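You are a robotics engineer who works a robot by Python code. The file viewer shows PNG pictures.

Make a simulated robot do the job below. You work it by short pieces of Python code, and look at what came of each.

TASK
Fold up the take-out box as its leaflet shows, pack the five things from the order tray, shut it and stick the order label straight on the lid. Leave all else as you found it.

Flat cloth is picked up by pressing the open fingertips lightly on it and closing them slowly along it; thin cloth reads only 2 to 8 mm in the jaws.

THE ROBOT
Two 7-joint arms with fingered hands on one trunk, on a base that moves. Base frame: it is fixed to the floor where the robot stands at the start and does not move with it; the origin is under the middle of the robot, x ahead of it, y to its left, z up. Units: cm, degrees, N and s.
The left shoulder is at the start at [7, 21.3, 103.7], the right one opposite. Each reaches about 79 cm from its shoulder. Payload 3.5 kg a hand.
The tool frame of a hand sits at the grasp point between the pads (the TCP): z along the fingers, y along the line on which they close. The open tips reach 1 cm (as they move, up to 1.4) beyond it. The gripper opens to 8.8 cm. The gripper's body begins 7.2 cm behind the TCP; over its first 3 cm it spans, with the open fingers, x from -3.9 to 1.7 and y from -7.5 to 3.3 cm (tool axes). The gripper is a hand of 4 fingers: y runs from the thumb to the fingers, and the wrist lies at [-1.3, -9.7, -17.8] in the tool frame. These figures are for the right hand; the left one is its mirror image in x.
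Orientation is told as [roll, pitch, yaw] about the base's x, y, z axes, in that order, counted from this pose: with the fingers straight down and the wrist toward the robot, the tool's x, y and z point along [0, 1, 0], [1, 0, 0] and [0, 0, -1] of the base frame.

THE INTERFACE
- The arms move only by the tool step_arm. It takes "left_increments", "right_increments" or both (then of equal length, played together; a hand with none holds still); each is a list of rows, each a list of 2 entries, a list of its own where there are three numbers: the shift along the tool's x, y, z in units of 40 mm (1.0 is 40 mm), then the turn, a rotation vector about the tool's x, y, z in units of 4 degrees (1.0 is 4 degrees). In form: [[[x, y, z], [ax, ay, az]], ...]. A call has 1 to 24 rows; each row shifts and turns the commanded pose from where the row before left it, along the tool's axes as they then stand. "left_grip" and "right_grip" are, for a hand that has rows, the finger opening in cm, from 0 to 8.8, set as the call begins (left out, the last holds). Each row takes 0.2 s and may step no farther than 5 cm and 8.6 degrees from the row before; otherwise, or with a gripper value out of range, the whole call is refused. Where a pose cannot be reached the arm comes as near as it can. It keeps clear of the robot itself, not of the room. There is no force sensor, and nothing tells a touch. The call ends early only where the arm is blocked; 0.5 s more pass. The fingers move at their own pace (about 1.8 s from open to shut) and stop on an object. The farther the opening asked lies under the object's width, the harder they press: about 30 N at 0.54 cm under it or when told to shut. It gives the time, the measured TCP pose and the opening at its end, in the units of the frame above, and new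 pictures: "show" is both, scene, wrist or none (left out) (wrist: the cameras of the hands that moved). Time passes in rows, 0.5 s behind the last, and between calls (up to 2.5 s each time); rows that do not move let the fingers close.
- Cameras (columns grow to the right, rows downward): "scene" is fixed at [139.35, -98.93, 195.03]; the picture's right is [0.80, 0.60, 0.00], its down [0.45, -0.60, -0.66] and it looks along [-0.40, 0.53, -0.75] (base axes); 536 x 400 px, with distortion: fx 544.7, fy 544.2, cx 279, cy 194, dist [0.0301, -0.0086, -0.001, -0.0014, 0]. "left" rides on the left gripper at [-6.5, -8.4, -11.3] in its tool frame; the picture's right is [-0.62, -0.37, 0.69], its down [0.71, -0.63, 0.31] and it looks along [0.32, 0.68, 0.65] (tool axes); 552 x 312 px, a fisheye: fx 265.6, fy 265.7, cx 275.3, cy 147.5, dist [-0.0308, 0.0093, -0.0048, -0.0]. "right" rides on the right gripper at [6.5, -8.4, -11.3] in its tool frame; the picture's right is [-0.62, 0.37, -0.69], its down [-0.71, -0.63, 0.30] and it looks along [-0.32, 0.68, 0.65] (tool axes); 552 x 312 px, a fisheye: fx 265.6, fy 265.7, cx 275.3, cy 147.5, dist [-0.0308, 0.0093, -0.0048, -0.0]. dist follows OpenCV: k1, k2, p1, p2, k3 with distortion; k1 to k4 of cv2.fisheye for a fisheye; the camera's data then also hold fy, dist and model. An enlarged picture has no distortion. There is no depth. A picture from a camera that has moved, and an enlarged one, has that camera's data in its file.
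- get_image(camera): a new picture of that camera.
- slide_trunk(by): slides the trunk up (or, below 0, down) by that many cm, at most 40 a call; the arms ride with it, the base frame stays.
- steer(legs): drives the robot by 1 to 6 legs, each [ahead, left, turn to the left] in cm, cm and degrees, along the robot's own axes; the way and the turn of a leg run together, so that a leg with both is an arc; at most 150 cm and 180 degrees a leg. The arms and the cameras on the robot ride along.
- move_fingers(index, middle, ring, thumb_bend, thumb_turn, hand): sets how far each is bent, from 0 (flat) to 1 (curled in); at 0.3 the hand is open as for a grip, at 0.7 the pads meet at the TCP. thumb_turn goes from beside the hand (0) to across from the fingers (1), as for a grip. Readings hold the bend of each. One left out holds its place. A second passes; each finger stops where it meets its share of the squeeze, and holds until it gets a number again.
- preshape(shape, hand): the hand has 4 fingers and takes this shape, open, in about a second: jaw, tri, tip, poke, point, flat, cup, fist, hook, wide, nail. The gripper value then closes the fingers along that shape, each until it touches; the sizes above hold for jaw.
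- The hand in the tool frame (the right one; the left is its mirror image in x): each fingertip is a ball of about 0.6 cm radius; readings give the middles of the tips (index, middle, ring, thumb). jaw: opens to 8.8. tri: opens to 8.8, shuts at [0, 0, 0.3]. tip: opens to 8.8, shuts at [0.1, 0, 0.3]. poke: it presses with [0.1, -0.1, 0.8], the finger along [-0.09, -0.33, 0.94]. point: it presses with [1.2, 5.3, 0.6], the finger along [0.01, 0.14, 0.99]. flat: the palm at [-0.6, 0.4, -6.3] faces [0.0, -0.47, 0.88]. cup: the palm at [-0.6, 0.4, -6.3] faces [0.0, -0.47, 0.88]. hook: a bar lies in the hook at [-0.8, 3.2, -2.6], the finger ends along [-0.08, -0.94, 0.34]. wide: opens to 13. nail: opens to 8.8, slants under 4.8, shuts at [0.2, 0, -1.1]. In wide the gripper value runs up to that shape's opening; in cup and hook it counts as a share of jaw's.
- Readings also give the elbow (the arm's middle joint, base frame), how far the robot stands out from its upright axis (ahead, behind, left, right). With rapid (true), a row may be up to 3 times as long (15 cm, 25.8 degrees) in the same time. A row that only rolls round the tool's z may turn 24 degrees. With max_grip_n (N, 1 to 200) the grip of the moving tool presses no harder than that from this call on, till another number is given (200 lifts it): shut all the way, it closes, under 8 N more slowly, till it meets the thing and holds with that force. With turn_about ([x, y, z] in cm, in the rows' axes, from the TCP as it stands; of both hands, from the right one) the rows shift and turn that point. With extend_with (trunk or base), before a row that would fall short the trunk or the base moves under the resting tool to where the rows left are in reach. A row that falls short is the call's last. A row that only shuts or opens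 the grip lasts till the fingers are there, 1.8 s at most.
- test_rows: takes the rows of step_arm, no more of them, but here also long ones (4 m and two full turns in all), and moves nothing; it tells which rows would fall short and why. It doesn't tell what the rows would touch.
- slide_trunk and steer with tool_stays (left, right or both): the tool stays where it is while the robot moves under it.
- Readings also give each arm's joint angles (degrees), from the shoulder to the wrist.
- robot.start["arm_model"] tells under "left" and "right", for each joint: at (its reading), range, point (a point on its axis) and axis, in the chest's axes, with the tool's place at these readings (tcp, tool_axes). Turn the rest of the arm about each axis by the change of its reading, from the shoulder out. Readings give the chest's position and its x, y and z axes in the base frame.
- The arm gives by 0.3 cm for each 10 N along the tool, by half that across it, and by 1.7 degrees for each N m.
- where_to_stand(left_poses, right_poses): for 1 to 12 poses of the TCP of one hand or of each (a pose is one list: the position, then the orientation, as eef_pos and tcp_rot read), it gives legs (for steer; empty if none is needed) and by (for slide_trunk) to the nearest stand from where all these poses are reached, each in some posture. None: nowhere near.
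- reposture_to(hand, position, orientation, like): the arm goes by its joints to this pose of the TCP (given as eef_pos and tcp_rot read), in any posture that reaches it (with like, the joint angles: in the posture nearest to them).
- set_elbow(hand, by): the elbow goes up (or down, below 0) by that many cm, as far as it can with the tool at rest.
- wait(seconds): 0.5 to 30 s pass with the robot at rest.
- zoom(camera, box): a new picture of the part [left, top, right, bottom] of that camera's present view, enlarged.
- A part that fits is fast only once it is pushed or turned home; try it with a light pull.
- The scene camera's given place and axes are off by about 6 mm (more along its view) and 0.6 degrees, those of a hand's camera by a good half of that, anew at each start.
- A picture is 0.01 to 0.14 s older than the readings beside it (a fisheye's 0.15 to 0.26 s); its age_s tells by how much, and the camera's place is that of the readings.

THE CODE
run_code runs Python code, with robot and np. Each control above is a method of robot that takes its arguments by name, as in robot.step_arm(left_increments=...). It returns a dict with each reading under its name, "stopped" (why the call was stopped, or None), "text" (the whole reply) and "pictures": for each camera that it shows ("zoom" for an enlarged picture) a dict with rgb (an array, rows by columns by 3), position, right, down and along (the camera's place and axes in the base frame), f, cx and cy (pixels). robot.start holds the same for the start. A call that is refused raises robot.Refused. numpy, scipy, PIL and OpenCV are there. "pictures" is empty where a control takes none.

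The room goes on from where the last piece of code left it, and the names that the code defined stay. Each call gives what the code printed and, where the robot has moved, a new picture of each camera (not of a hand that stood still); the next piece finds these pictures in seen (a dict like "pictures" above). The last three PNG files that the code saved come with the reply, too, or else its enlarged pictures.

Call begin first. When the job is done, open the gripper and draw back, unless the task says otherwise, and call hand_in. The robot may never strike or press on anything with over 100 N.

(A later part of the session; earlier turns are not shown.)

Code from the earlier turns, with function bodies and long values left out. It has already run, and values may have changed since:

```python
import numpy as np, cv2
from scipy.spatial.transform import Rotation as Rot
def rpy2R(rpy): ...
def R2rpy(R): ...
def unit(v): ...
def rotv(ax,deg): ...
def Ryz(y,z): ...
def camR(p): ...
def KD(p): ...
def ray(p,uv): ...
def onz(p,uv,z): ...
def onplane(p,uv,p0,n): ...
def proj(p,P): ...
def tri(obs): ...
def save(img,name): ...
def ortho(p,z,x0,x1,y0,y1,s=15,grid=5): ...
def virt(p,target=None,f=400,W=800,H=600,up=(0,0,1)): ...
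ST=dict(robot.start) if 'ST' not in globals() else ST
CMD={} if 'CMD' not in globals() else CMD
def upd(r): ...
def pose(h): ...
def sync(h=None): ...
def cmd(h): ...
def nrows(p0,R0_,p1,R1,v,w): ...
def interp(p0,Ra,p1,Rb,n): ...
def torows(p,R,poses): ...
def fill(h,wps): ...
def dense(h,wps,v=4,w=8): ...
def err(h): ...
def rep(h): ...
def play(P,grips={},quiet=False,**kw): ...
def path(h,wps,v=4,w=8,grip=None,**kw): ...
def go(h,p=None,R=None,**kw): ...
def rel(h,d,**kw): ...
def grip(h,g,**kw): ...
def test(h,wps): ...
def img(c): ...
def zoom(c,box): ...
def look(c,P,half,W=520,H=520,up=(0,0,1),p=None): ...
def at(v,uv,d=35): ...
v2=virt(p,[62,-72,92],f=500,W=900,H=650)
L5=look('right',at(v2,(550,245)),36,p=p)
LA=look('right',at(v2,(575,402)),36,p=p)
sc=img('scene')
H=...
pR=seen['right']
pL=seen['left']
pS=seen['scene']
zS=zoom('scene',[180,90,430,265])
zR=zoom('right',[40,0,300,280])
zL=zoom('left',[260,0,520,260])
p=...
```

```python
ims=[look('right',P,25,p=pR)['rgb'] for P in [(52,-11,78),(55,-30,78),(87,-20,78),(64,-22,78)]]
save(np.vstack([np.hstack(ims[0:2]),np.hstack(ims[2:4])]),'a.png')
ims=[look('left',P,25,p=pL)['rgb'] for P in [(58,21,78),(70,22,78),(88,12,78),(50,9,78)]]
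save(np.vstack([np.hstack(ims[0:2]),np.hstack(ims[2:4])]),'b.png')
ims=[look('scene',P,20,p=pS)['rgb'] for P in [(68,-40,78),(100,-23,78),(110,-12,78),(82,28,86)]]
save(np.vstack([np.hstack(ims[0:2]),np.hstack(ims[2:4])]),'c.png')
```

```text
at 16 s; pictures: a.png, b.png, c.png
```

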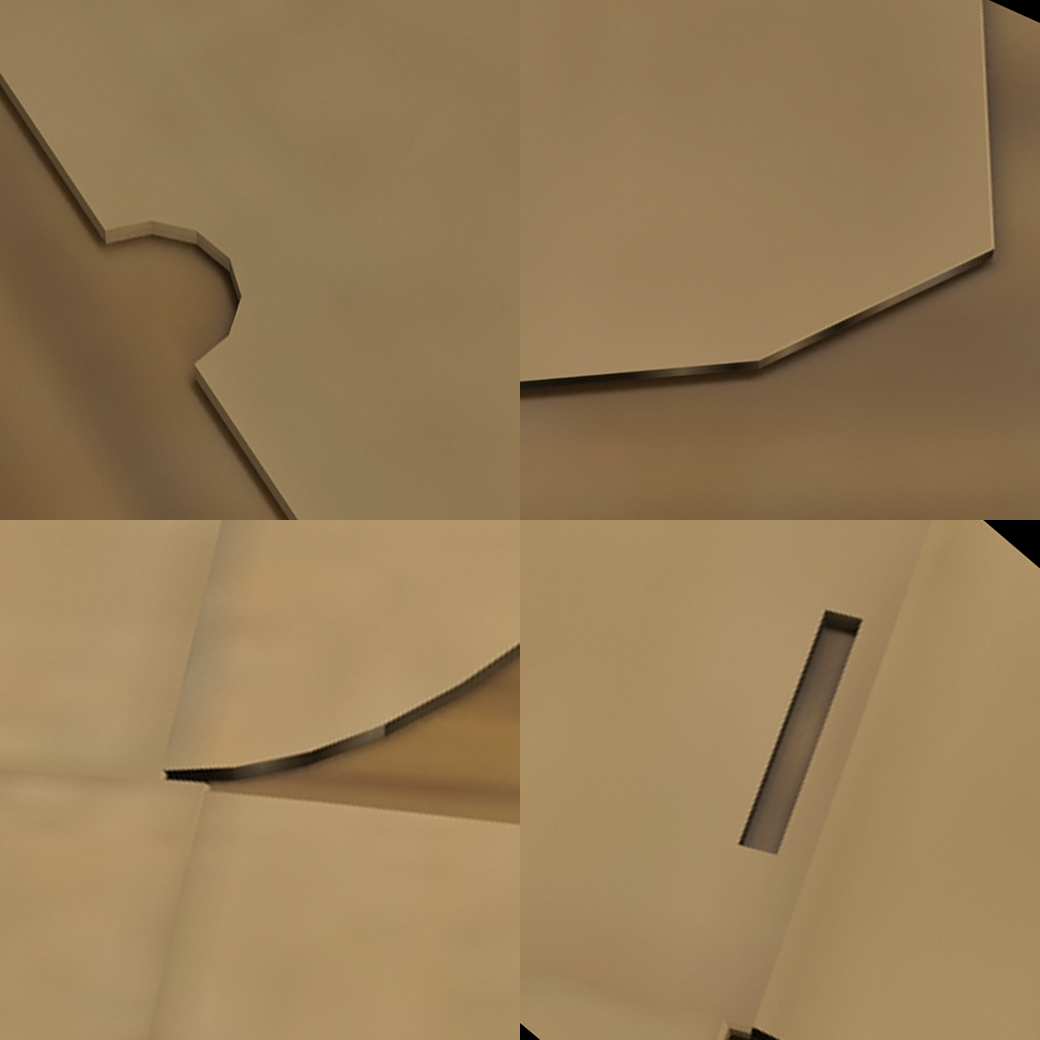

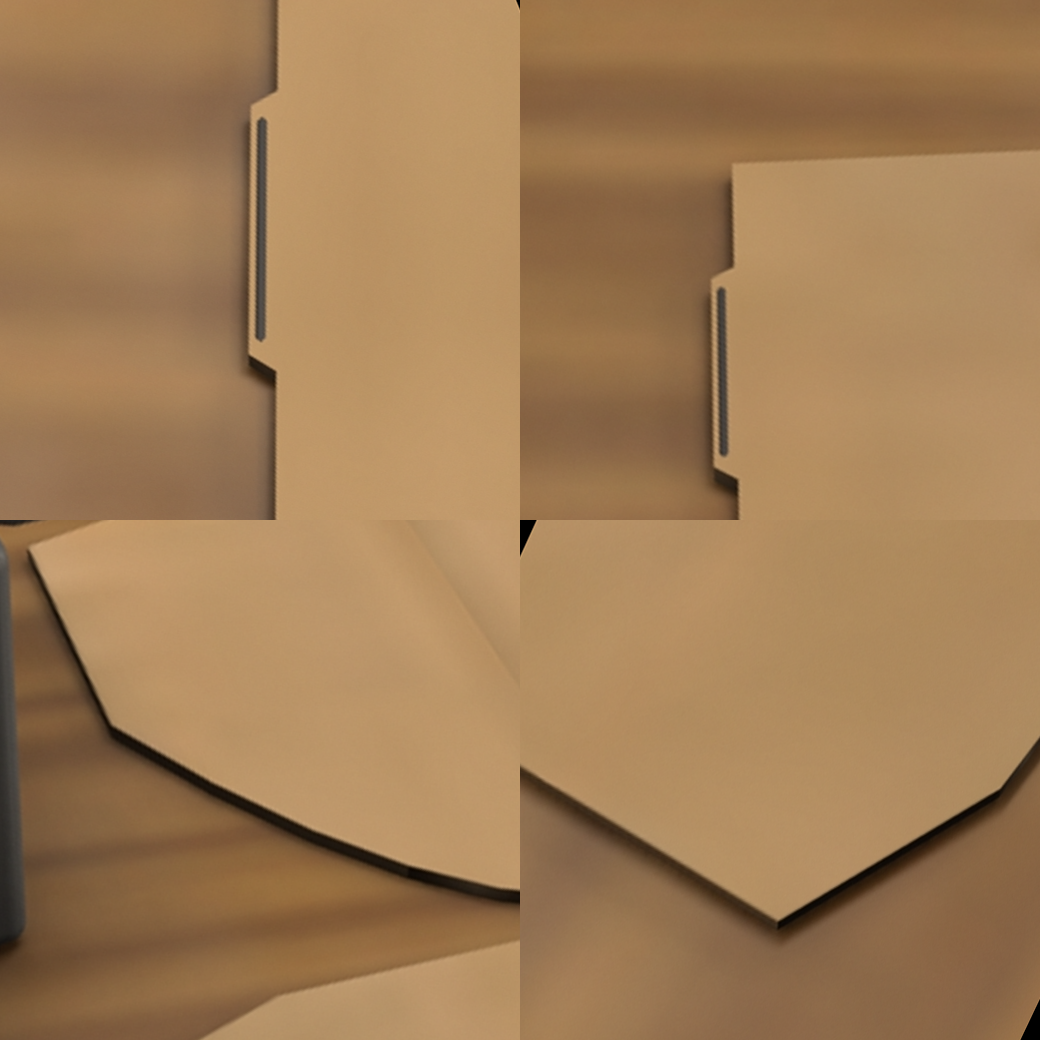

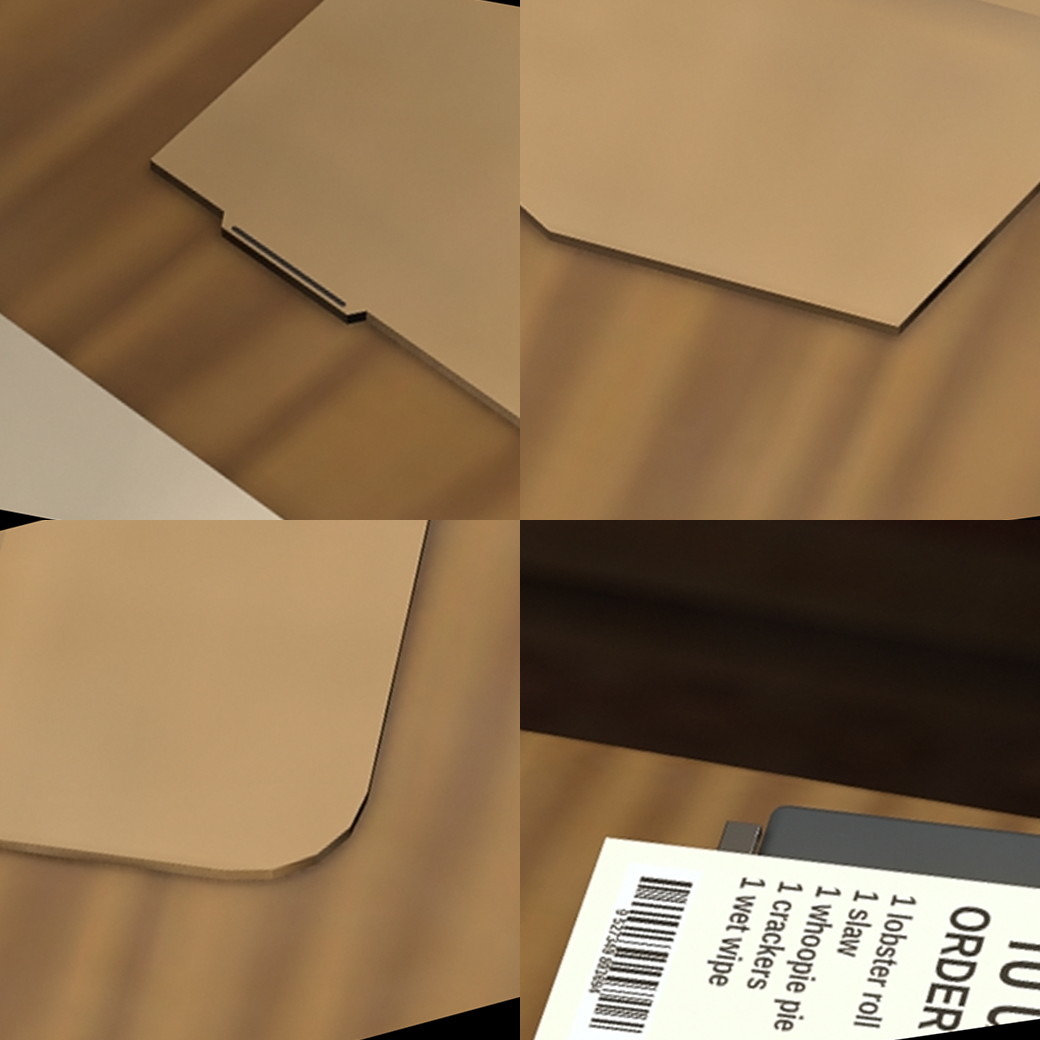

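```python
VIEWS=[]
def addview(c):
    p=img(c)
    if c=='scene': z=zoom(c,[180,90,430,265])
    VIEWS.append(dict(c=c,p=p if c!='scene' else z,pose=None if c=='scene' else pose(c)))
    if c!='scene':
        b=[130,20,350,240] if c=='right' else [202,20,422,240]
        VIEWS.append(dict(c=c,p=zoom(c,b),pose=pose(c)))
for c in('scene','left','right'): addview(c)
seq=[(([56,-24,95],[0,10,10]),([56,10,95],[0,10,-10])),
     (([62,-20,104],[15,15,35]),([62,12,104],[-15,15,-35])),
     (([50,-18,92],[0,-15,-5]),([50,6,92],[0,-15,5])),
     (([66,-26,92],[10,0,60]),([64,12,94],[-10,0,-60]))]
for a,b in seq:
    play({'right':dense('right',[a]),'left':dense('left',[b])})
    upd(robot.wait(seconds=0.5))
    addview('left'); addview('right')
save(np.vstack([np.hstack([VIEWS[i]['p']['rgb'],VIEWS[i+2]['p']['rgb']]) for i in (5,9,13,17)]),'a.png')
```

```text
right pos [55.66, -24.08, 95.05] rot [0.1, 10.0, 10.0] open 8.77 err [-0.34 -0.08  0.05] [ 0.1  0.  -0. ] J [131, -14, -32, 97, -39, -7, 2] t 18.3
left pos [55.87, 9.94, 95.07] rot [0.0, 9.9, -9.9] open 8.79 err [-0.13 -0.06  0.07] [-0.  -0.1  0.1] J [138, -11, 5, 97, -4, -12, 4] t 18.3
right pos [61.98, -20.09, 103.86] rot [15.0, 15.3, 35.0] open 8.77 err [-0.02 -0.09 -0.14] [-0.2  0.2  0. ] J [117, 11, -7, 40, -55, -58, 10] t 20.8
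left pos [61.97, 11.98, 104.12] rot [-14.7, 15.0, -35.1] open 8.79 err [-0.03 -0.02  0.12] [ 0.2 -0.2 -0.2] J [125, 6, 9, 56, -22, -55, -9] t 20.8
right pos [49.85, -18.21, 92.01] rot [-0.3, -14.8, -4.9] open 8.77 err [-0.15 -0.21  0.01] [-0.3  0.2  0. ] J [138, -7, 8, 130, 16, 43, 21] t 25.5
left pos [49.98, 6.09, 92.5] rot [0.0, -15.2, 4.8] open 8.79 err [-0.02  0.09  0.5 ] [ 0.  -0.2 -0.2] J [130, -8, 39, 120, 55, 32, 37] t 25.5
right pos [65.47, -25.81, 92.17] rot [9.4, -0.1, 57.9] open 8.77 err [-0.53  0.19  0.17] [-0.2 -0.6 -2.1] J [90, 21, 32, 16, -23, -73, -54] t 29.2
left pos [63.86, 11.64, 94.22] rot [-9.7, 0.0, -60.0] open 8.79 err [-0.14 -0.36  0.22] [ 0.2 -0.3  0. ] J [109, 15, 27, 52, -12, -50, -55] t 29.2
at 30 s; pictures: scene, right, left, a.png
```

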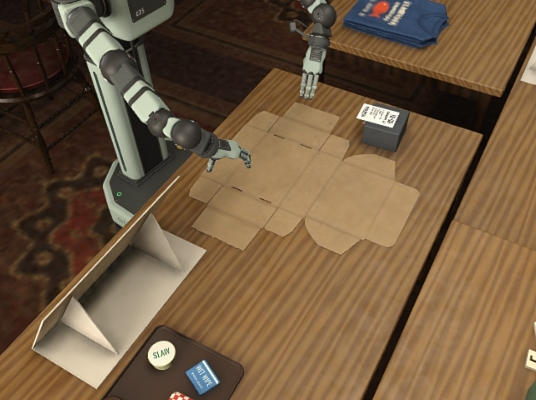

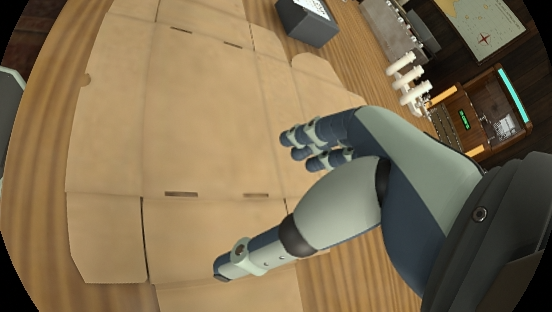

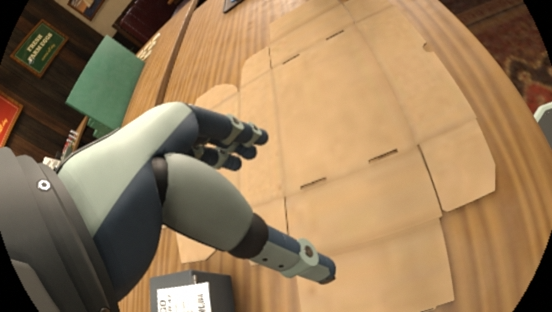

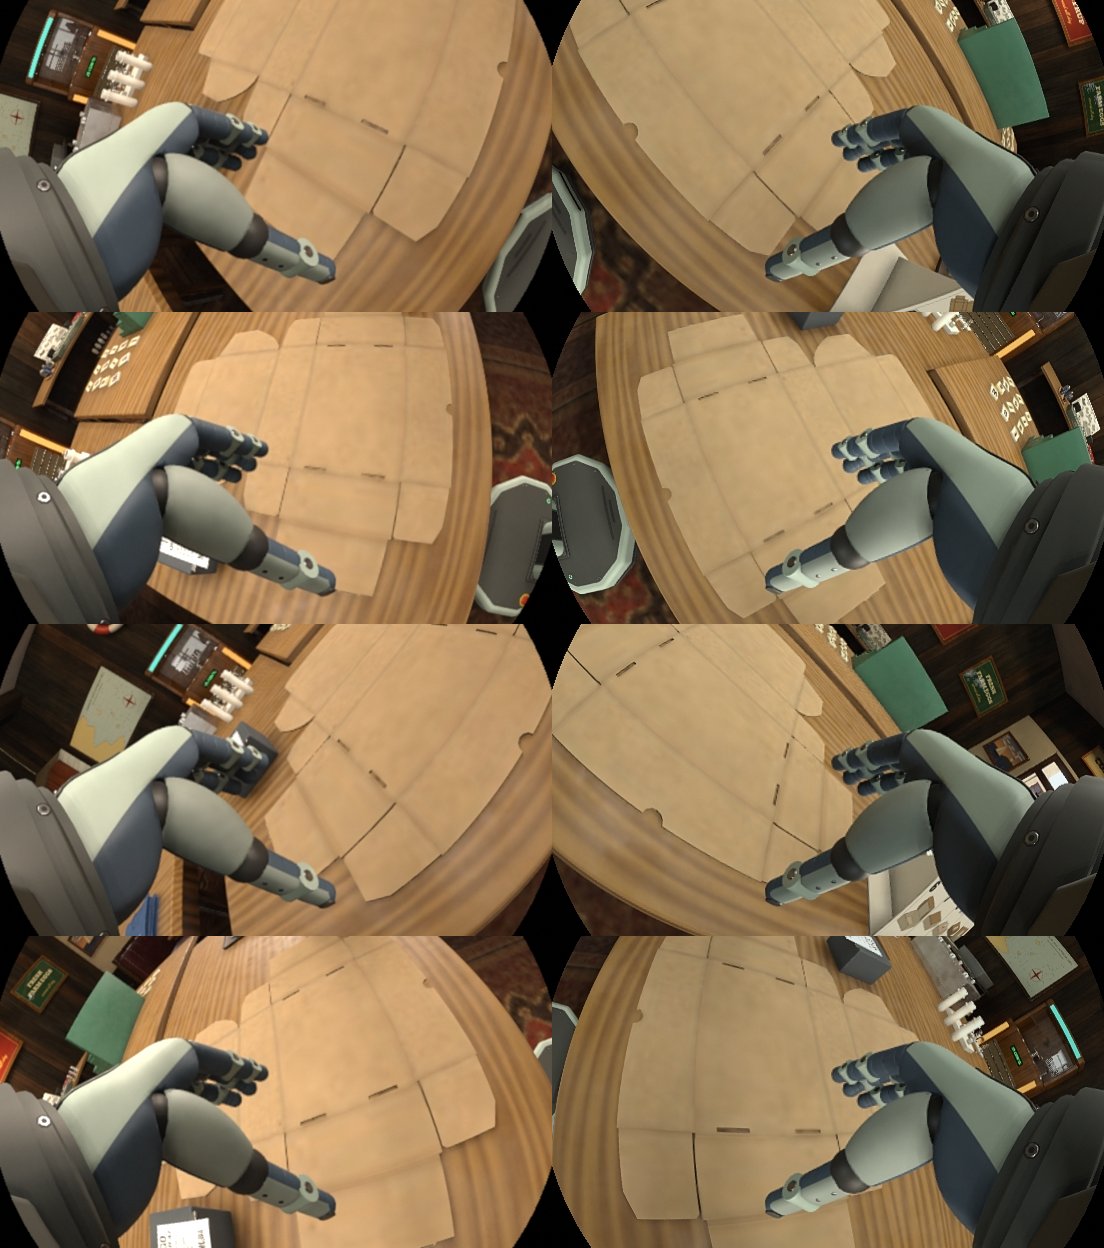

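```python
from scipy.optimize import least_squares
kp=[(323,584),(342,705),(652,535),(670,657),(531,833),(87,571),(119,785),(877,456),(907,669),(180,255),(691,178),(807,775),(248,859),(188,463),(746,380),(199,543),(240,779),(795,699),(762,463),(300,421),(626,372),(345,762),(688,712),(652,478),(308,529),(272,198),(588,152)]
KP=np.array([[116-r/13,30-c/13,77.5] for c,r in kp])
ref=VIEWS[0]['p']
KP=onz(ref,proj(ref,KP),78.1)
def patch(p,P,half,s=20):
    im=ortho(p,P[2],P[0]-half,P[0]+half,P[1]-half,P[1]+half,s=s,grid=0).astype(np.float32)
    g=cv2.GaussianBlur(im.mean(2),(0,0),1.6); g=g-cv2.GaussianBlur(g,(0,0),14)
    return g, im.min()>0
obs=[]
for j,P in enumerate(KP):
    T,_=patch(ref,P,2.4)
    obs.append((0,j,proj(ref,P)[0]))
    for i,V in enumerate(VIEWS[1:],1):
        if V['p'].get('model')!='fisheye': continue
        g,ok=patch(V['p'],P,4.0)
        if not ok: continue
        m=cv2.matchTemplate(g,T,cv2.TM_CCOEFF_NORMED); _,mx,_,loc=cv2.minMaxLoc(m)
        if mx<0.6: continue
        Q=P+np.array([1.6-loc[1]/20,1.6-loc[0]/20,0]); obs.append((i,j,proj(V['p'],Q)[0]))
print(len(obs),np.bincount([o[0] for o in obs]))
def corr(p,x):
    q=dict(p); C=camR(p); q['position']=np.array(p['position'])+x[:3]@C
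    C2=Rot.from_rotvec(np.radians(x[3:6])).as_matrix().T@C
    q['right'],q['down'],q['along']=C2; return q
ix={'scene':0,'left':6,'right':12}
def res(x):
    z=x[18]; P=np.c_[x[19:].reshape(-1,2),np.full(len(KP),z)]
    cams=[corr(V['p'],x[ix[V['c']]:ix[V['c']]+6]) for V in VIEWS]
    r=[(proj(cams[i],P[j])[0]-uv)/(0.8) for i,j,uv in obs]
    pri=x[:18]/np.array([.5,.5,.8,.5,.5,.5]+[.25,.25,.25,.3,.3,.3]*2)
    return np.r_[np.ravel(r),pri]
x0=np.r_[np.zeros(18),78.1,KP[:,:2].ravel()]
sol=least_squares(res,x0,loss='soft_l1')
x=sol.x; print(x[:18].reshape(3,6),x[18]); rr=res(x)[:-18].reshape(-1,2)*.8
print('median px',np.median(np.linalg.norm(rr,axis=1)))
for i in set(o[0] for o in obs): print(i,VIEWS[i]['c'],np.median([rr[k] for k,o in enumerate(obs) if o[0]==i],axis=0))
print(np.sqrt(np.diag(np.linalg.inv(sol.jac.T@sol.jac)))[:19])
```

```text
150 [27 15  0 17  0 10  0  8  0 15  0 17  0 11  0  6  0 12  0 12]
[[ 0.34 -0.23  0.82  0.2  -0.56 -0.02]
 [ 0.28  0.1   0.12 -0.21  0.34 -0.29]
 [ 0.13  0.08 -0.32  0.29 -0.08 -0.5 ]] 78.33515281163056
median px 0.40392762163125806
0 scene [ 0.01 -0.  ]
1 left [ 0.17 -0.06]
3 right [-0.23  0.6 ]
5 left [-0.17  0.36]
7 right [0.44 0.52]
9 left [0.09 0.2 ]
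11 right [-0.16 -0.5 ]
13 left [ 0.21 -0.34]
15 right [-0.33 -0.03]
17 left [-0.31 -0.16]
19 right [ 0.34 -0.28]
[0.46 0.38 0.53 0.13 0.16 0.13 0.12 0.1  0.1  0.13 0.14 0.13 0.12 0.12 0.11 0.14 0.13 0.14 0.08]
at 30 s; pictures: none, as the robot has not moved
```

```python
CAL={c:x[ix[c]:ix[c]+6].copy() for c in ix}; ZB=78.33
def img(c): return corr(robot.get_image(camera=c)['pictures'][c],CAL[c])
def zoom(c,box): return corr(robot.zoom(camera=c,box=[int(b) for b in box])['pictures']['zoom'],CAL[c])
def sn(c): return corr(seen[c],CAL[c])
KP2=np.c_[x[19:].reshape(-1,2),np.full(len(KP),ZB)]
c0=KP2[:4].mean(0); dv=(KP2[0]+KP2[1]-KP2[2]-KP2[3]); th=np.degrees(np.arctan2(-dv[0],dv[1])); print(c0,th)
class Fr:
    def __init__(s,o,th): s.o=np.array(o,float); s.th=th; s.R=rotv([0,0,1],th)
    def w(s,p): return s.o+np.array(p,float)@s.R.T
    def l(s,P): return (np.array(P,float)-s.o)@s.R
    def rot(s,rpy): return s.R@(rpy2R(rpy) if np.size(rpy)==3 else rpy)
    def __repr__(s): return 'Fr(%s,%.2f)'%(np.round(s.o,2).tolist(),s.th)
B=Fr(c0,th)
def fortho(p,F,z,u0,u1,v0,v1,s=15,grid=5):
    q=dict(p); q['position']=F.l(p['position'])
    for k in('right','down','along'): q[k]=np.array(p[k])@F.R
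    return ortho(q,z,u0,u1,v0,v1,s,grid)
print(np.round(B.l(KP2),2)[:,:2].tolist())
zS=zoom('scene',[170,80,440,275])
save(fortho(corr(ref,CAL['scene']),B,0,-28,46,-35,35,s=15),'a.png')
```

```text
[67.16 -8.79 78.33] 8.766156184010205
[[4.72, 12.67], [-4.72, 12.69], [4.74, -12.71], [-4.74, -12.65], [-16.59, -0.08], [8.28, 30.37], [-8.27, 30.45], [8.19, -30.55], [-8.3, -30.37], [31.07, 19.57], [31.28, -19.73], [-15.22, -21.6], [-15.37, 21.57], [15.29, 21.46], [15.4, -21.55], [9.19, 21.51], [-9.2, 21.26], [-9.34, -21.55], [8.95, -21.75], [17.35, 12.47], [17.37, -12.52], [-9.1, 13.24], [-9.15, -13.33], [9.05, -13.29], [9.02, 13.19], [34.45, 11.99], [34.4, -12.24]]
at 30 s; pictures: a.png
```

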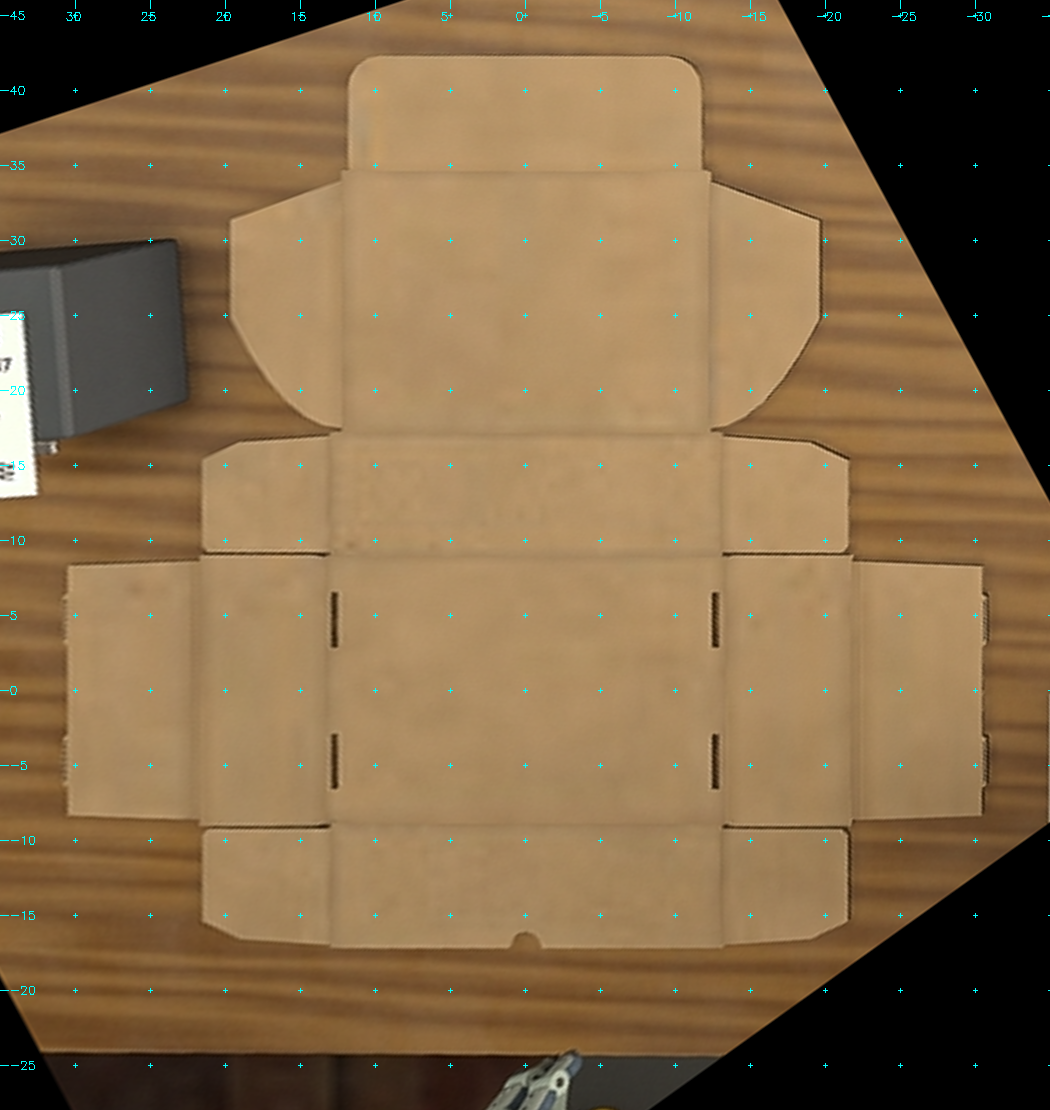

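```python
T=Fr(B.o,B.th)
play({'right':dense('right',[([55,-22,96],[0,0,10])]),'left':dense('left',[([55,8,96],[0,0,-10])])})
r=upd(robot.preshape(shape='nail',hand='right')); print(r['right_fingertips'],r['right_bend'],r['right_opening'])
out=[]
for g in (4.5,2.0,0.3):
    r=grip('right',g,quiet=True); print(g,r['right_fingertips'],r['right_bend'],r['right_opening'])
    P=pose('right')[0]
    a=look('right',P,60,W=480,H=480)['rgb']; b=look('left',P+[0,0,3],40,W=480,H=480)['rgb'] if proj(img('left'),P)[0][1]>20 else look('scene',P+[0,0,3],25,W=480,H=480)['rgb']
    out.append(np.vstack([a,b]))
save(np.hstack(out),'a.png')
```

```text
right pos [54.13, -21.33, 95.97] rot [-0.5, -0.2, 7.8] open 8.77 err [-0.87  0.67 -0.03] [-0.5 -0.3 -2.2] J [141, -11, -18, 112, -25, 8, -3] t 32.5
left pos [54.71, 7.88, 96.37] rot [0.1, 0.0, -9.9] open 8.79 err [-0.29 -0.12  0.37] [ 0.1 -0.   0.1] J [136, 6, 31, 107, 26, 6, -6] t 32.5
[[0.04, 4.89, 0.14], [-0.81, -0.37, -3.6], [-2.18, -0.55, -4.23], [0.06, -4.98, 0.13]] [0.31, 0.9, 0.92, 0.33, 0.97] 8.81
4.5 [[0.0, 2.81, -1.16], [-0.85, -0.26, -3.82], [-2.09, -0.6, -4.58], [0.09, -2.85, -1.12]] [0.57, 0.93, 0.95, 0.38, 1.0] 4.37
2.0 [[0.17, 1.56, -1.09], [-0.68, -0.29, -3.91], [-2.09, -0.6, -4.58], [0.11, -1.68, -1.05]] [0.71, 0.93, 0.95, 0.5, 1.0] 2.04
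0.3 [[0.29, 0.73, -1.07], [-0.68, -0.29, -3.91], [-2.08, -0.57, -4.7], [0.24, -0.96, -1.13]] [0.74, 0.93, 0.95, 0.51, 1.0] 0.29
at 39 s; pictures: scene, right, left, a.png
```

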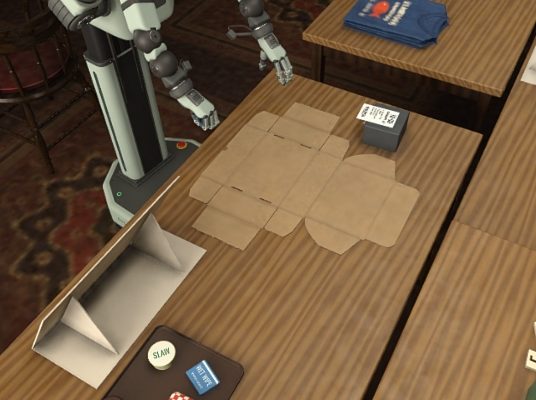

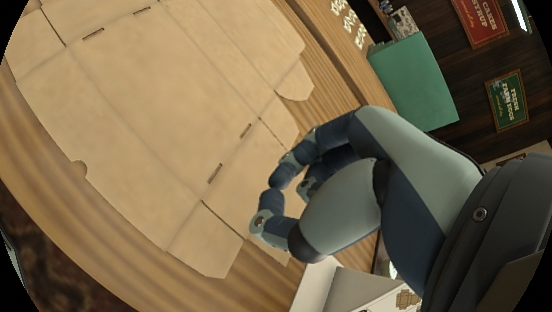

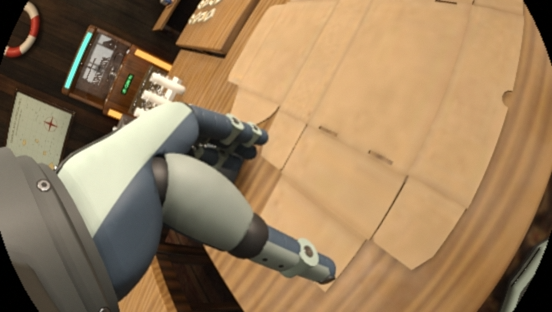

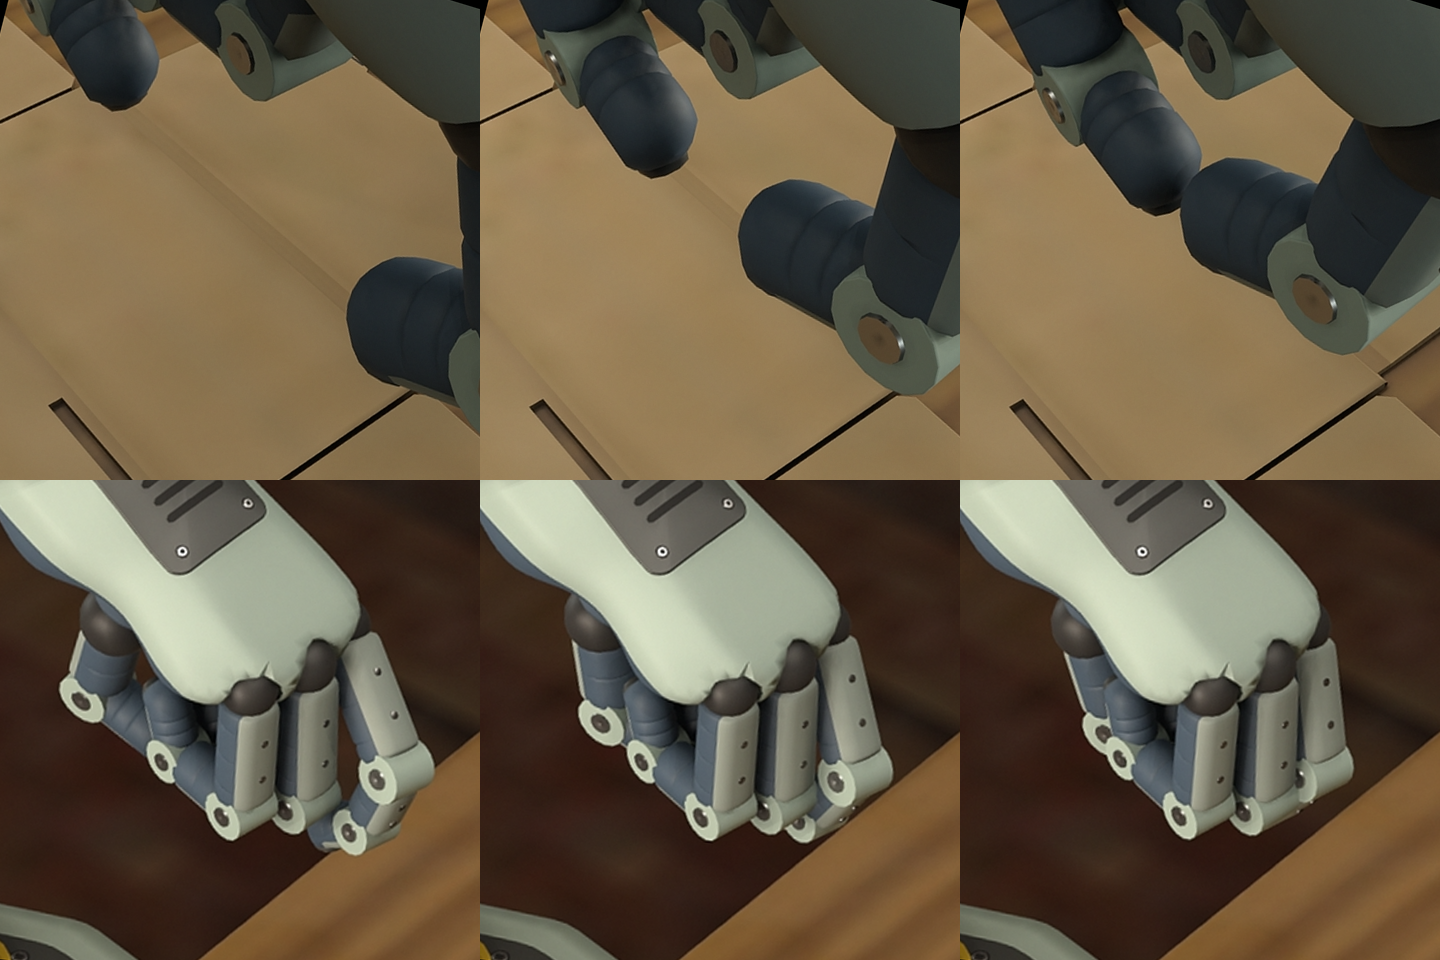

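```python
r=upd(robot.wait(seconds=0.5)); rep('left'); rep('right'); print(r['text']); print(r.keys())
src3=r'''
AM=robot.start['arm_model']
def chest():
    return np.array(ST['chest position'],float), np.array(ST['chest axes'],float).T
def fk(h,q,C=None,full=False):
    m=AM[h]; cp,cR=C or chest()
    R=np.eye(3); t=np.zeros(3); pts=[]; axs=[]
    for i in range(7):
        a=unit(m['axis'][i]); p=np.array(m['point'][i])
        pts.append(cp+cR@(R@p+t)); axs.append(cR@R@a)
        Ri=Rot.from_rotvec(a*np.radians(q[i]-m['at'][i])).as_matrix()
        t=t+R@(p-Ri@p); R=R@Ri
    P=cp+cR@(R@np.array(m['tcp'])+t); Q=cR@R@np.array(m['tool_axes']).T
    return (P,Q,np.array(pts),np.array(axs)) if full else (P,Q)
def ik(h,P,Q,q0,C=None,it=60,mid=0.02):
    q=np.array(q0,float); rg=np.array(AM[h]['range']); lo,hi=rg[:,0]+2,rg[:,1]-2
    for k in range(it):
        p,R,pts,axs=fk(h,q,C,True)
        e=np.r_[P-p,20*Rot.from_matrix(Q@R.T).as_rotvec()]
        if np.linalg.norm(e)<0.02: break
        J=np.vstack([np.cross(axs,p-pts).T,20*axs.T]); Jf=J.copy()
        for _ in range(3):
            dq=np.degrees(Jf.T@np.linalg.solve(Jf@Jf.T+1.0*np.eye(6),e))
            bad=((q<=lo)&(dq<0))|((q>=hi)&(dq>0))
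            if not bad.any(): break
            Jf[:,bad]=0
        dq*=min(1,15/max(1e-9,np.abs(dq).max())); q=np.clip(q+dq,lo,hi)
    return q,float(np.linalg.norm(e))
def iks(h,P,Q,C=None,n=14,seed=0):
    rg=np.array(AM[h]['range']); g=np.random.default_rng(seed); out=[]
    for i in range(n):
        q,e=ik(h,np.array(P,float),Q,rg[:,0]+(rg[:,1]-rg[:,0])*(0.15+0.7*g.random(7)),C)
        if e<0.1: out.append((float(np.min(np.minimum(q-rg[:,0],rg[:,1]-q))),q,fk(h,q,C,True)[2][3]))
    return sorted(out,key=lambda o:-o[0])
'''
open('h3.py','w').write(src3); exec(src3)
for h in('left','right'):
    P,Q=fk(h,ST[h+'_joint angles']); print(P-pose(h)[0],np.degrees(Rot.from_matrix(Q@pose(h)[1].T).as_rotvec()))
```

```text
left pos [54.7, 7.88, 96.37] rot [0.1, 0.0, -9.9] open 8.79 err [-0.3  -0.12  0.37] [ 0.1 -0.   0.1] J [136, 6, 31, 107, 26, 6, -6] t 39.0
right pos [54.33, -21.36, 95.85] rot [-0.5, -0.2, 7.8] open 0.22 err [-0.67  0.64 -0.15] [-0.5 -0.3 -2.2] J [140, -11, -18, 112, -25, 8, -3] t 39.0
time_s: 39.0
left_eef_pos: [54.7, 7.88, 96.37]
left_tcp_rot: [0.1, 0.0, -9.9]
left_opening: 8.79
left_shape: jaw
left_bend: [0.3, 0.3, 0.3, 0.3, 0.97]
left_fingertips: [[-0.48, 4.9, 0.26], [0.93, 5.06, 0.29], [2.33, 5.02, 0.04], [-0.03, -5.05, 0.1]]
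left_joint angles: [136.1, 6.5, 30.7, 107.1, 25.5, 5.6, -6.2]
left_elbow: [29.07, 23.21, 134.97]
right_eef_pos: [54.33, -21.36, 95.85]
right_tcp_rot: [-0.5, -0.2, 7.8]
right_opening: 0.22
right_shape: nail
right_bend: [0.74, 0.93, 0.95, 0.51, 1.0]
right_fingertips: [[0.29, 0.73, -1.07], [-0.65, -0.31, -4.03], [-2.12, -0.58, -4.52], [0.28, -0.8, -1.09]]
right_joint angles: [140.4, -11.3, -18.4, 112.0, -24.9, 8.0, -3.2]
right_elbow: [27.75, -16.58, 136.56]
trunk travel left (down, up): [-72.0, 12.0]
robot x, y, heading: [-0.01, -0.12, -0.0]
stands out: [61.2, 26.5, 29.4, 28.6]
chest position: [0.42, 0.01, 115.71]
chest axes: [[1.0, 0.0, -0.0034], [0.0, 1.0, 0.0001], [0.0034, -0.0001, 1.0]]
dict_keys(['stopped', 'text', 'time_s', 'left_eef_pos', 'left_tcp_rot', 'left_opening', 'left_shape', 'left_bend', 'left_fingertips', 'left_joint angles', 'left_elbow', 'right_eef_pos', 'right_tcp_rot', 'right_opening', 'right_shape', 'right_bend', 'right_fingertips', 'right_joint angles', 'right_elbow', 'trunk travel left (down, up)', 'robot x, y, heading', 'stands out', 'chest position', 'chest axes', 'pictures'])
[-0.23  0.15  0.02] [-0.11 -0.17 -0.04]
[-0.21  0.11  0.23] [-0.07 -0.24 -0.14]
at 39 s; pictures: scene
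```

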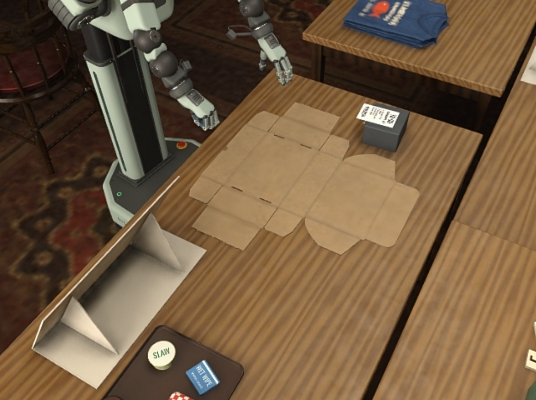

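```python
import time
KEYS=[k for k in r.keys()]
def extra(r):
    return [l for l in r['text'].split('\n') if not any(l.startswith(k+':') for k in KEYS) and 'joints allow a turn' not in l and not l.startswith('at ') and l.strip()]
def play(P,grips={},quiet=False,strict=True,**kw):
    n=max(len(v) for v in P.values())
    for h in P: P[h]=list(P[h])+[P[h][-1]]*(n-len(P[h]))
    r=None
    for i in range(0,n,24):
        a=dict(kw)
        for h in P:
            a[h+'_increments']=torows(*cmd(h),P[h][i:i+24])
            if grips.get(h) is not None and i==0: a[h+'_grip']=grips[h]
        r=upd(robot.step_arm(**a))
        for h in P: CMD[h]=P[h][i:i+24][-1]
        ex=extra(r)
        if ex: print('  >>',ex)
        if r['stopped'] or any('short' in e for e in ex):
            print('STOPPED',r['stopped'])
            for h in P: rep(h); sync(h)
            if strict: raise RuntimeError('stopped')
            return r
    if not quiet:
        for h in P: rep(h)
    return r
def shape(h,s): r=upd(robot.preshape(shape=s,hand=h)); return r
def trunk(by,**kw):
    r=upd(robot.slide_trunk(by=by,**kw)); print(extra(r),r['stopped'],ST['chest position']); sync(); return r
def stand(F,u,v,dth=0,**kw):
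    x,y,hd=ST['robot x, y, heading']; g=F.w([u,v,0]); d=rotv([0,0,1],-hd)@np.array([g[0]-x,g[1]-y,0]); t=F.th+dth-hd
    legs=[[float(d[0]),float(d[1]),0.]]+([[0.,0.,float(t)]] if abs(t)>0.5 else [])
    r=upd(robot.steer(legs=legs,**kw)); print(extra(r),r['stopped'],ST['robot x, y, heading'],F.l(list(ST['robot x, y, heading'][:2])+[0])[:2]); sync(); return r
def tips(h):
    p,R=pose(h); return p+np.array(ST[h+'_fingertips'])@R.T
sync(); shape('right','jaw'); grip('right',8.8)
trunk(6)
stand(T,-62,0)
rep('left');rep('right')
pL=img('left');pR=img('right')
save(np.hstack([fortho(pL,T,0,-28,20,-25,25,s=12),fortho(pR,T,0,-28,20,-25,25,s=12)]),'a.png')
```

```text
right pos [54.33, -21.36, 95.85] rot [-0.5, -0.2, 7.8] open 8.28 err [0. 0. 0.] [0. 0. 0.] J [140, -11, -18, 112, -25, 8, -3] t 40.3
[] None [0.54, -0.02, 121.76]
[] None [6.32, -18.49, 8.4] [-61.61  -0.31]
left pos [59.01, -2.64, 102.25] rot [0.2, -0.1, -1.5] open 8.79 err [0. 0. 0.] [0. 0. 0.] J [136, 7, 31, 107, 26, 6, -6] t 44.0
right pos [62.89, -31.5, 101.85] rot [-0.5, -0.3, 16.0] open 8.27 err [0. 0. 0.] [0. 0. 0.] J [141, -11, -18, 112, -25, 8, -3] t 44.0
at 44 s; pictures: scene, right, left, a.png
```

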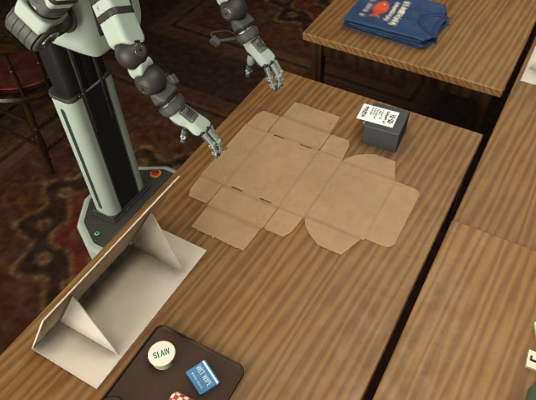

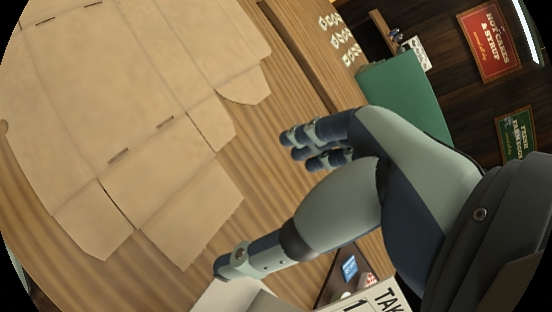

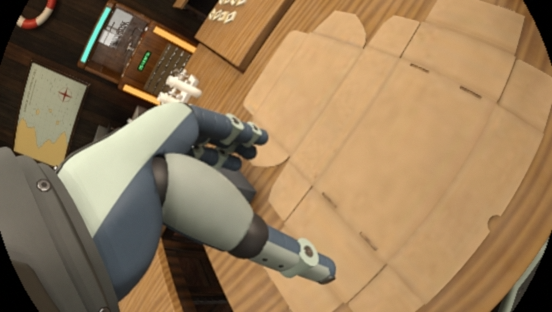

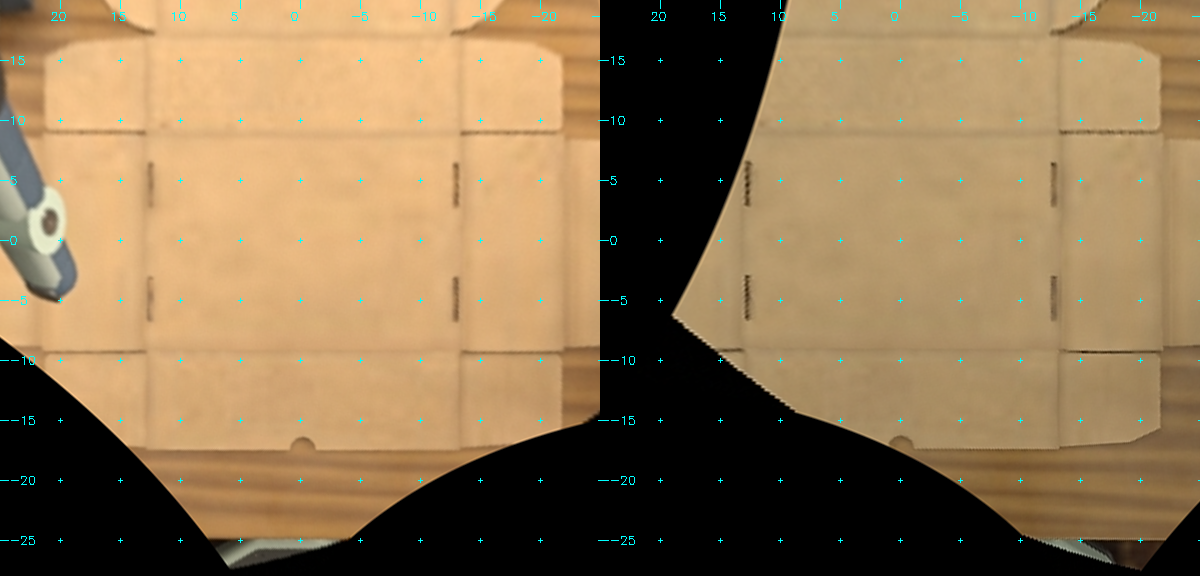

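```python
def both(L,R,v=4,w=8,gl=None,gr=None,**kw):
    a=dense('left',L,v,w); b=dense('right',R,v,w)
    return play({'left':a,'right':b},{'left':gl,'right':gr},**kw)
both([(T.w([2,10.5,4]),T.rot([0,0,0]))],[(T.w([2,-10.5,4]),T.rot([0,0,0]))],gr=8.8)
for z in (2,1.4,1.1,0.9,0.7,0.5):
    both([T.w([2,10.5,z])],[T.w([2,-10.5,z])],quiet=True)
    for h in('left','right'): print(z,h,err(h)[0],np.round(T.l(tips(h))[:,2]-0.6,2),ST[h+'_bend'])
```

```text
left pos [67.8, 1.79, 82.38] rot [-0.1, 0.0, 8.8] open 8.79 err [ 0.26 -0.1   0.05] [-0.1 -0.   0. ] J [97, -1, 23, 66, 20, 8, -8] t 46.6
right pos [70.65, -18.63, 82.45] rot [0.1, 0.0, 8.9] open 8.27 err [-0.09  0.24  0.12] [0.1 0.  0.1] J [100, -13, 2, 67, 8, 4, 11] t 46.6
2 left [ 0.07 -0.06  0.01] [1.15 1.12 1.37 1.31] [0.3, 0.3, 0.3, 0.3, 0.97]
2 right [-0.04  0.07 -0.14] [1.11 0.93 1.27 1.15] [0.3, 0.3, 0.31, 0.35, 0.98]
1.4 left [0.17 0.04 0.06] [0.6  0.57 0.82 0.76] [0.3, 0.3, 0.3, 0.3, 0.97]
1.4 right [0.   0.14 0.06] [0.7  0.52 0.87 0.76] [0.3, 0.3, 0.31, 0.35, 0.98]
1.1 left [0.24 0.06 0.14] [0.38 0.35 0.6  0.54] [0.3, 0.3, 0.3, 0.3, 0.97]
1.1 right [-0.14  0.09 -0.03] [0.31 0.13 0.48 0.37] [0.3, 0.3, 0.31, 0.35, 0.98]
0.9 left [0.08 0.06 0.03] [0.07 0.04 0.29 0.23] [0.3, 0.3, 0.3, 0.3, 0.97]
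0.9 right [-0.03  0.13  0.08] [0.23 0.05 0.39 0.27] [0.3, 0.3, 0.31, 0.35, 0.98]
0.7 left [0.25 0.06 0.15] [-0.   -0.03  0.21  0.14] [0.3, 0.3, 0.3, 0.3, 0.97]
0.7 right [ 0.01 -0.12  0.14] [ 0.12 -0.01  0.28  0.11] [0.3, 0.3, 0.31, 0.35, 0.97]
0.5 left [0.1  0.01 0.3 ] [ 0.   -0.07  0.22  0.04] [0.3, 0.31, 0.3, 0.3, 0.97]
0.5 right [0.03 0.07 0.29] [ 0.07 -0.05  0.24  0.05] [0.3, 0.3, 0.31, 0.35, 0.97]
at 50 s; pictures: scene, right, left
```

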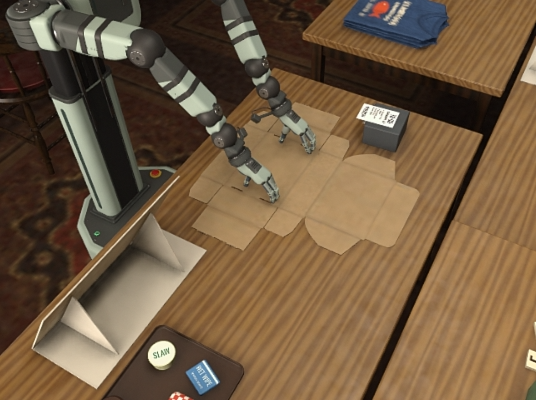

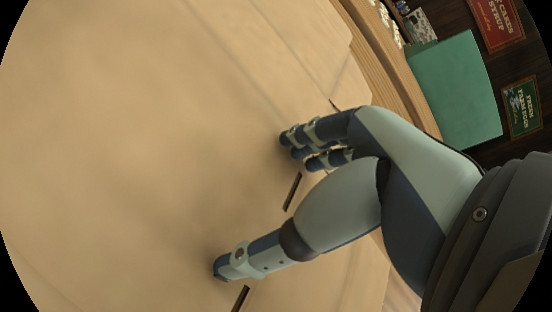

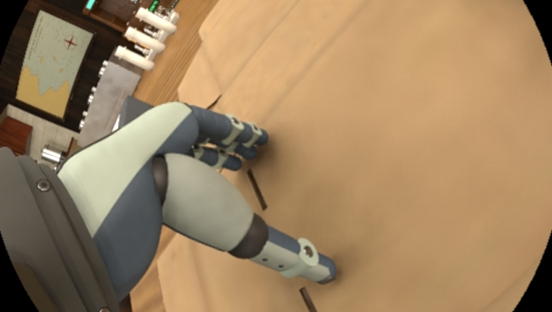

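```python
both([T.w([-11,10.5,0.6])],[T.w([-11,-10.5,0.6])],v=1.2)
both([T.w([-11,10.5,8])],[T.w([-11,-10.5,8])])
zS=zoom('scene',[130,70,400,270])
save(fortho(zS,T,0,-40,36,-45,48,s=11),'a.png')
```

```text
left pos [54.92, -0.1, 79.22] rot [-0.1, -0.6, 8.8] open 8.71 err [ 0.23 -0.01  0.29] [-0.  -0.6  0. ] J [98, 2, 24, 95, 25, 35, 0] t 53.1
right pos [58.1, -20.91, 79.32] rot [0.1, -0.9, 8.9] open 8.25 err [ 0.21 -0.06  0.39] [ 0.2 -0.9  0.1] J [101, -11, 11, 95, 17, 32, 14] t 53.1
left pos [54.67, 0.05, 86.42] rot [-0.2, 0.0, 8.8] open 8.83 err [-0.02  0.14  0.09] [-0.2 -0.   0. ] J [110, 5, 27, 106, 30, 31, 4] t 54.7
right pos [58.12, -20.75, 86.16] rot [0.0, 0.0, 8.8] open 8.25 err [ 0.23  0.1  -0.17] [-0. -0.  0.] J [114, -10, 15, 105, 18, 28, 15] t 54.7
at 55 s; pictures: scene, right, left, a.png
```

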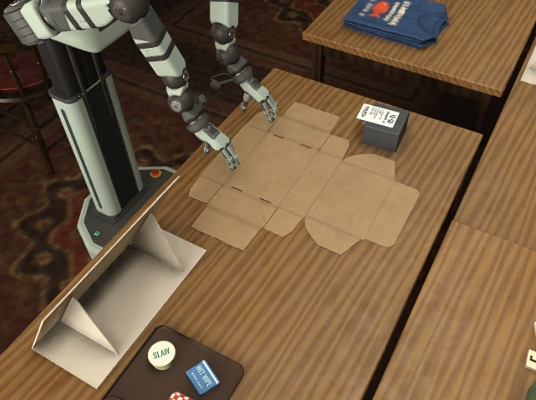

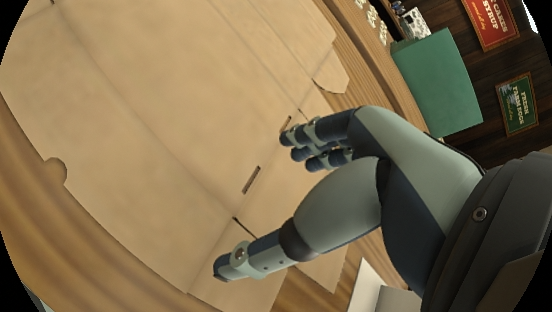

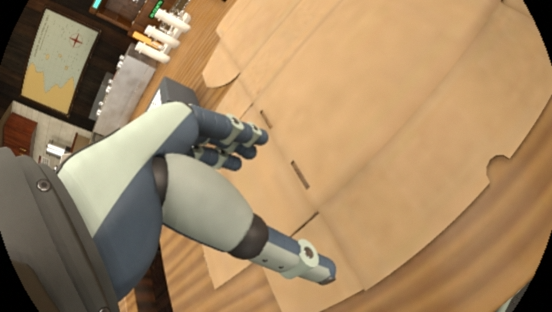

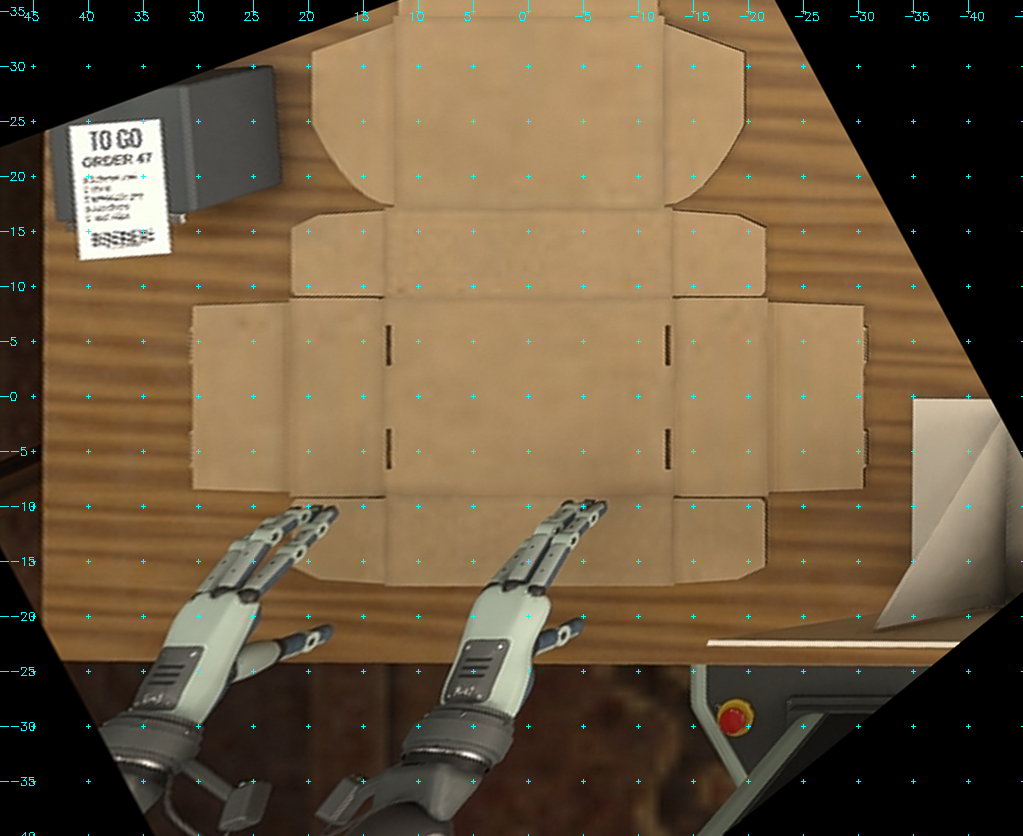

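```python
for h in('left','right'):
    shape(h,'flat'); print(ST[h+'_fingertips'],ST[h+'_bend'],ST[h+'_opening'])
both([(T.w([-2,10,2]),T.rot([0,0,0]))],[(T.w([-2,-10,2]),T.rot([0,0,0]))])
for h in('left','right'): print(T.l(tips(h)))
save(look('scene',T.w([0,0,3]),55,W=800,H=800)['rgb'],'a.png')
```

```text
[[-0.88, 7.59, -1.51], [0.85, 8.47, -1.18], [2.68, 8.01, -1.73], [-4.15, 4.26, -3.71]] [0.04, 0.04, 0.03, 0.34, 0.19] 0.0
[[1.06, 7.7, -1.48], [-0.9, 8.61, -1.28], [-2.7, 7.93, -1.78], [4.12, 4.38, -3.9]] [0.04, 0.03, 0.02, 0.34, 0.09] 0.0
left pos [63.91, 0.82, 80.4] rot [-0.2, 0.0, 8.8] open 0.0 err [0.25 0.04 0.07] [-0.2 -0.   0. ] J [95, 0, 24, 73, 21, 17, -7] t 58.3
right pos [66.98, -18.96, 80.36] rot [0.0, 0.0, 8.8] open 8.05 err [0.27 0.02 0.03] [-0.  0.  0.] J [97, -10, 10, 73, 13, 13, 7] t 58.3
[[ 6.02  9.14  3.64]
 [ 7.09 10.94  3.67]
 [ 6.51 12.71  3.99]
 [ 3.02  6.6   5.97]]
[[  6.27  -8.97   4.14]
 [  7.12 -10.89   3.56]
 [  6.51 -12.64   4.02]
 [  2.95  -6.59   5.89]]
at 58 s; pictures: scene, right, left, a.png
```

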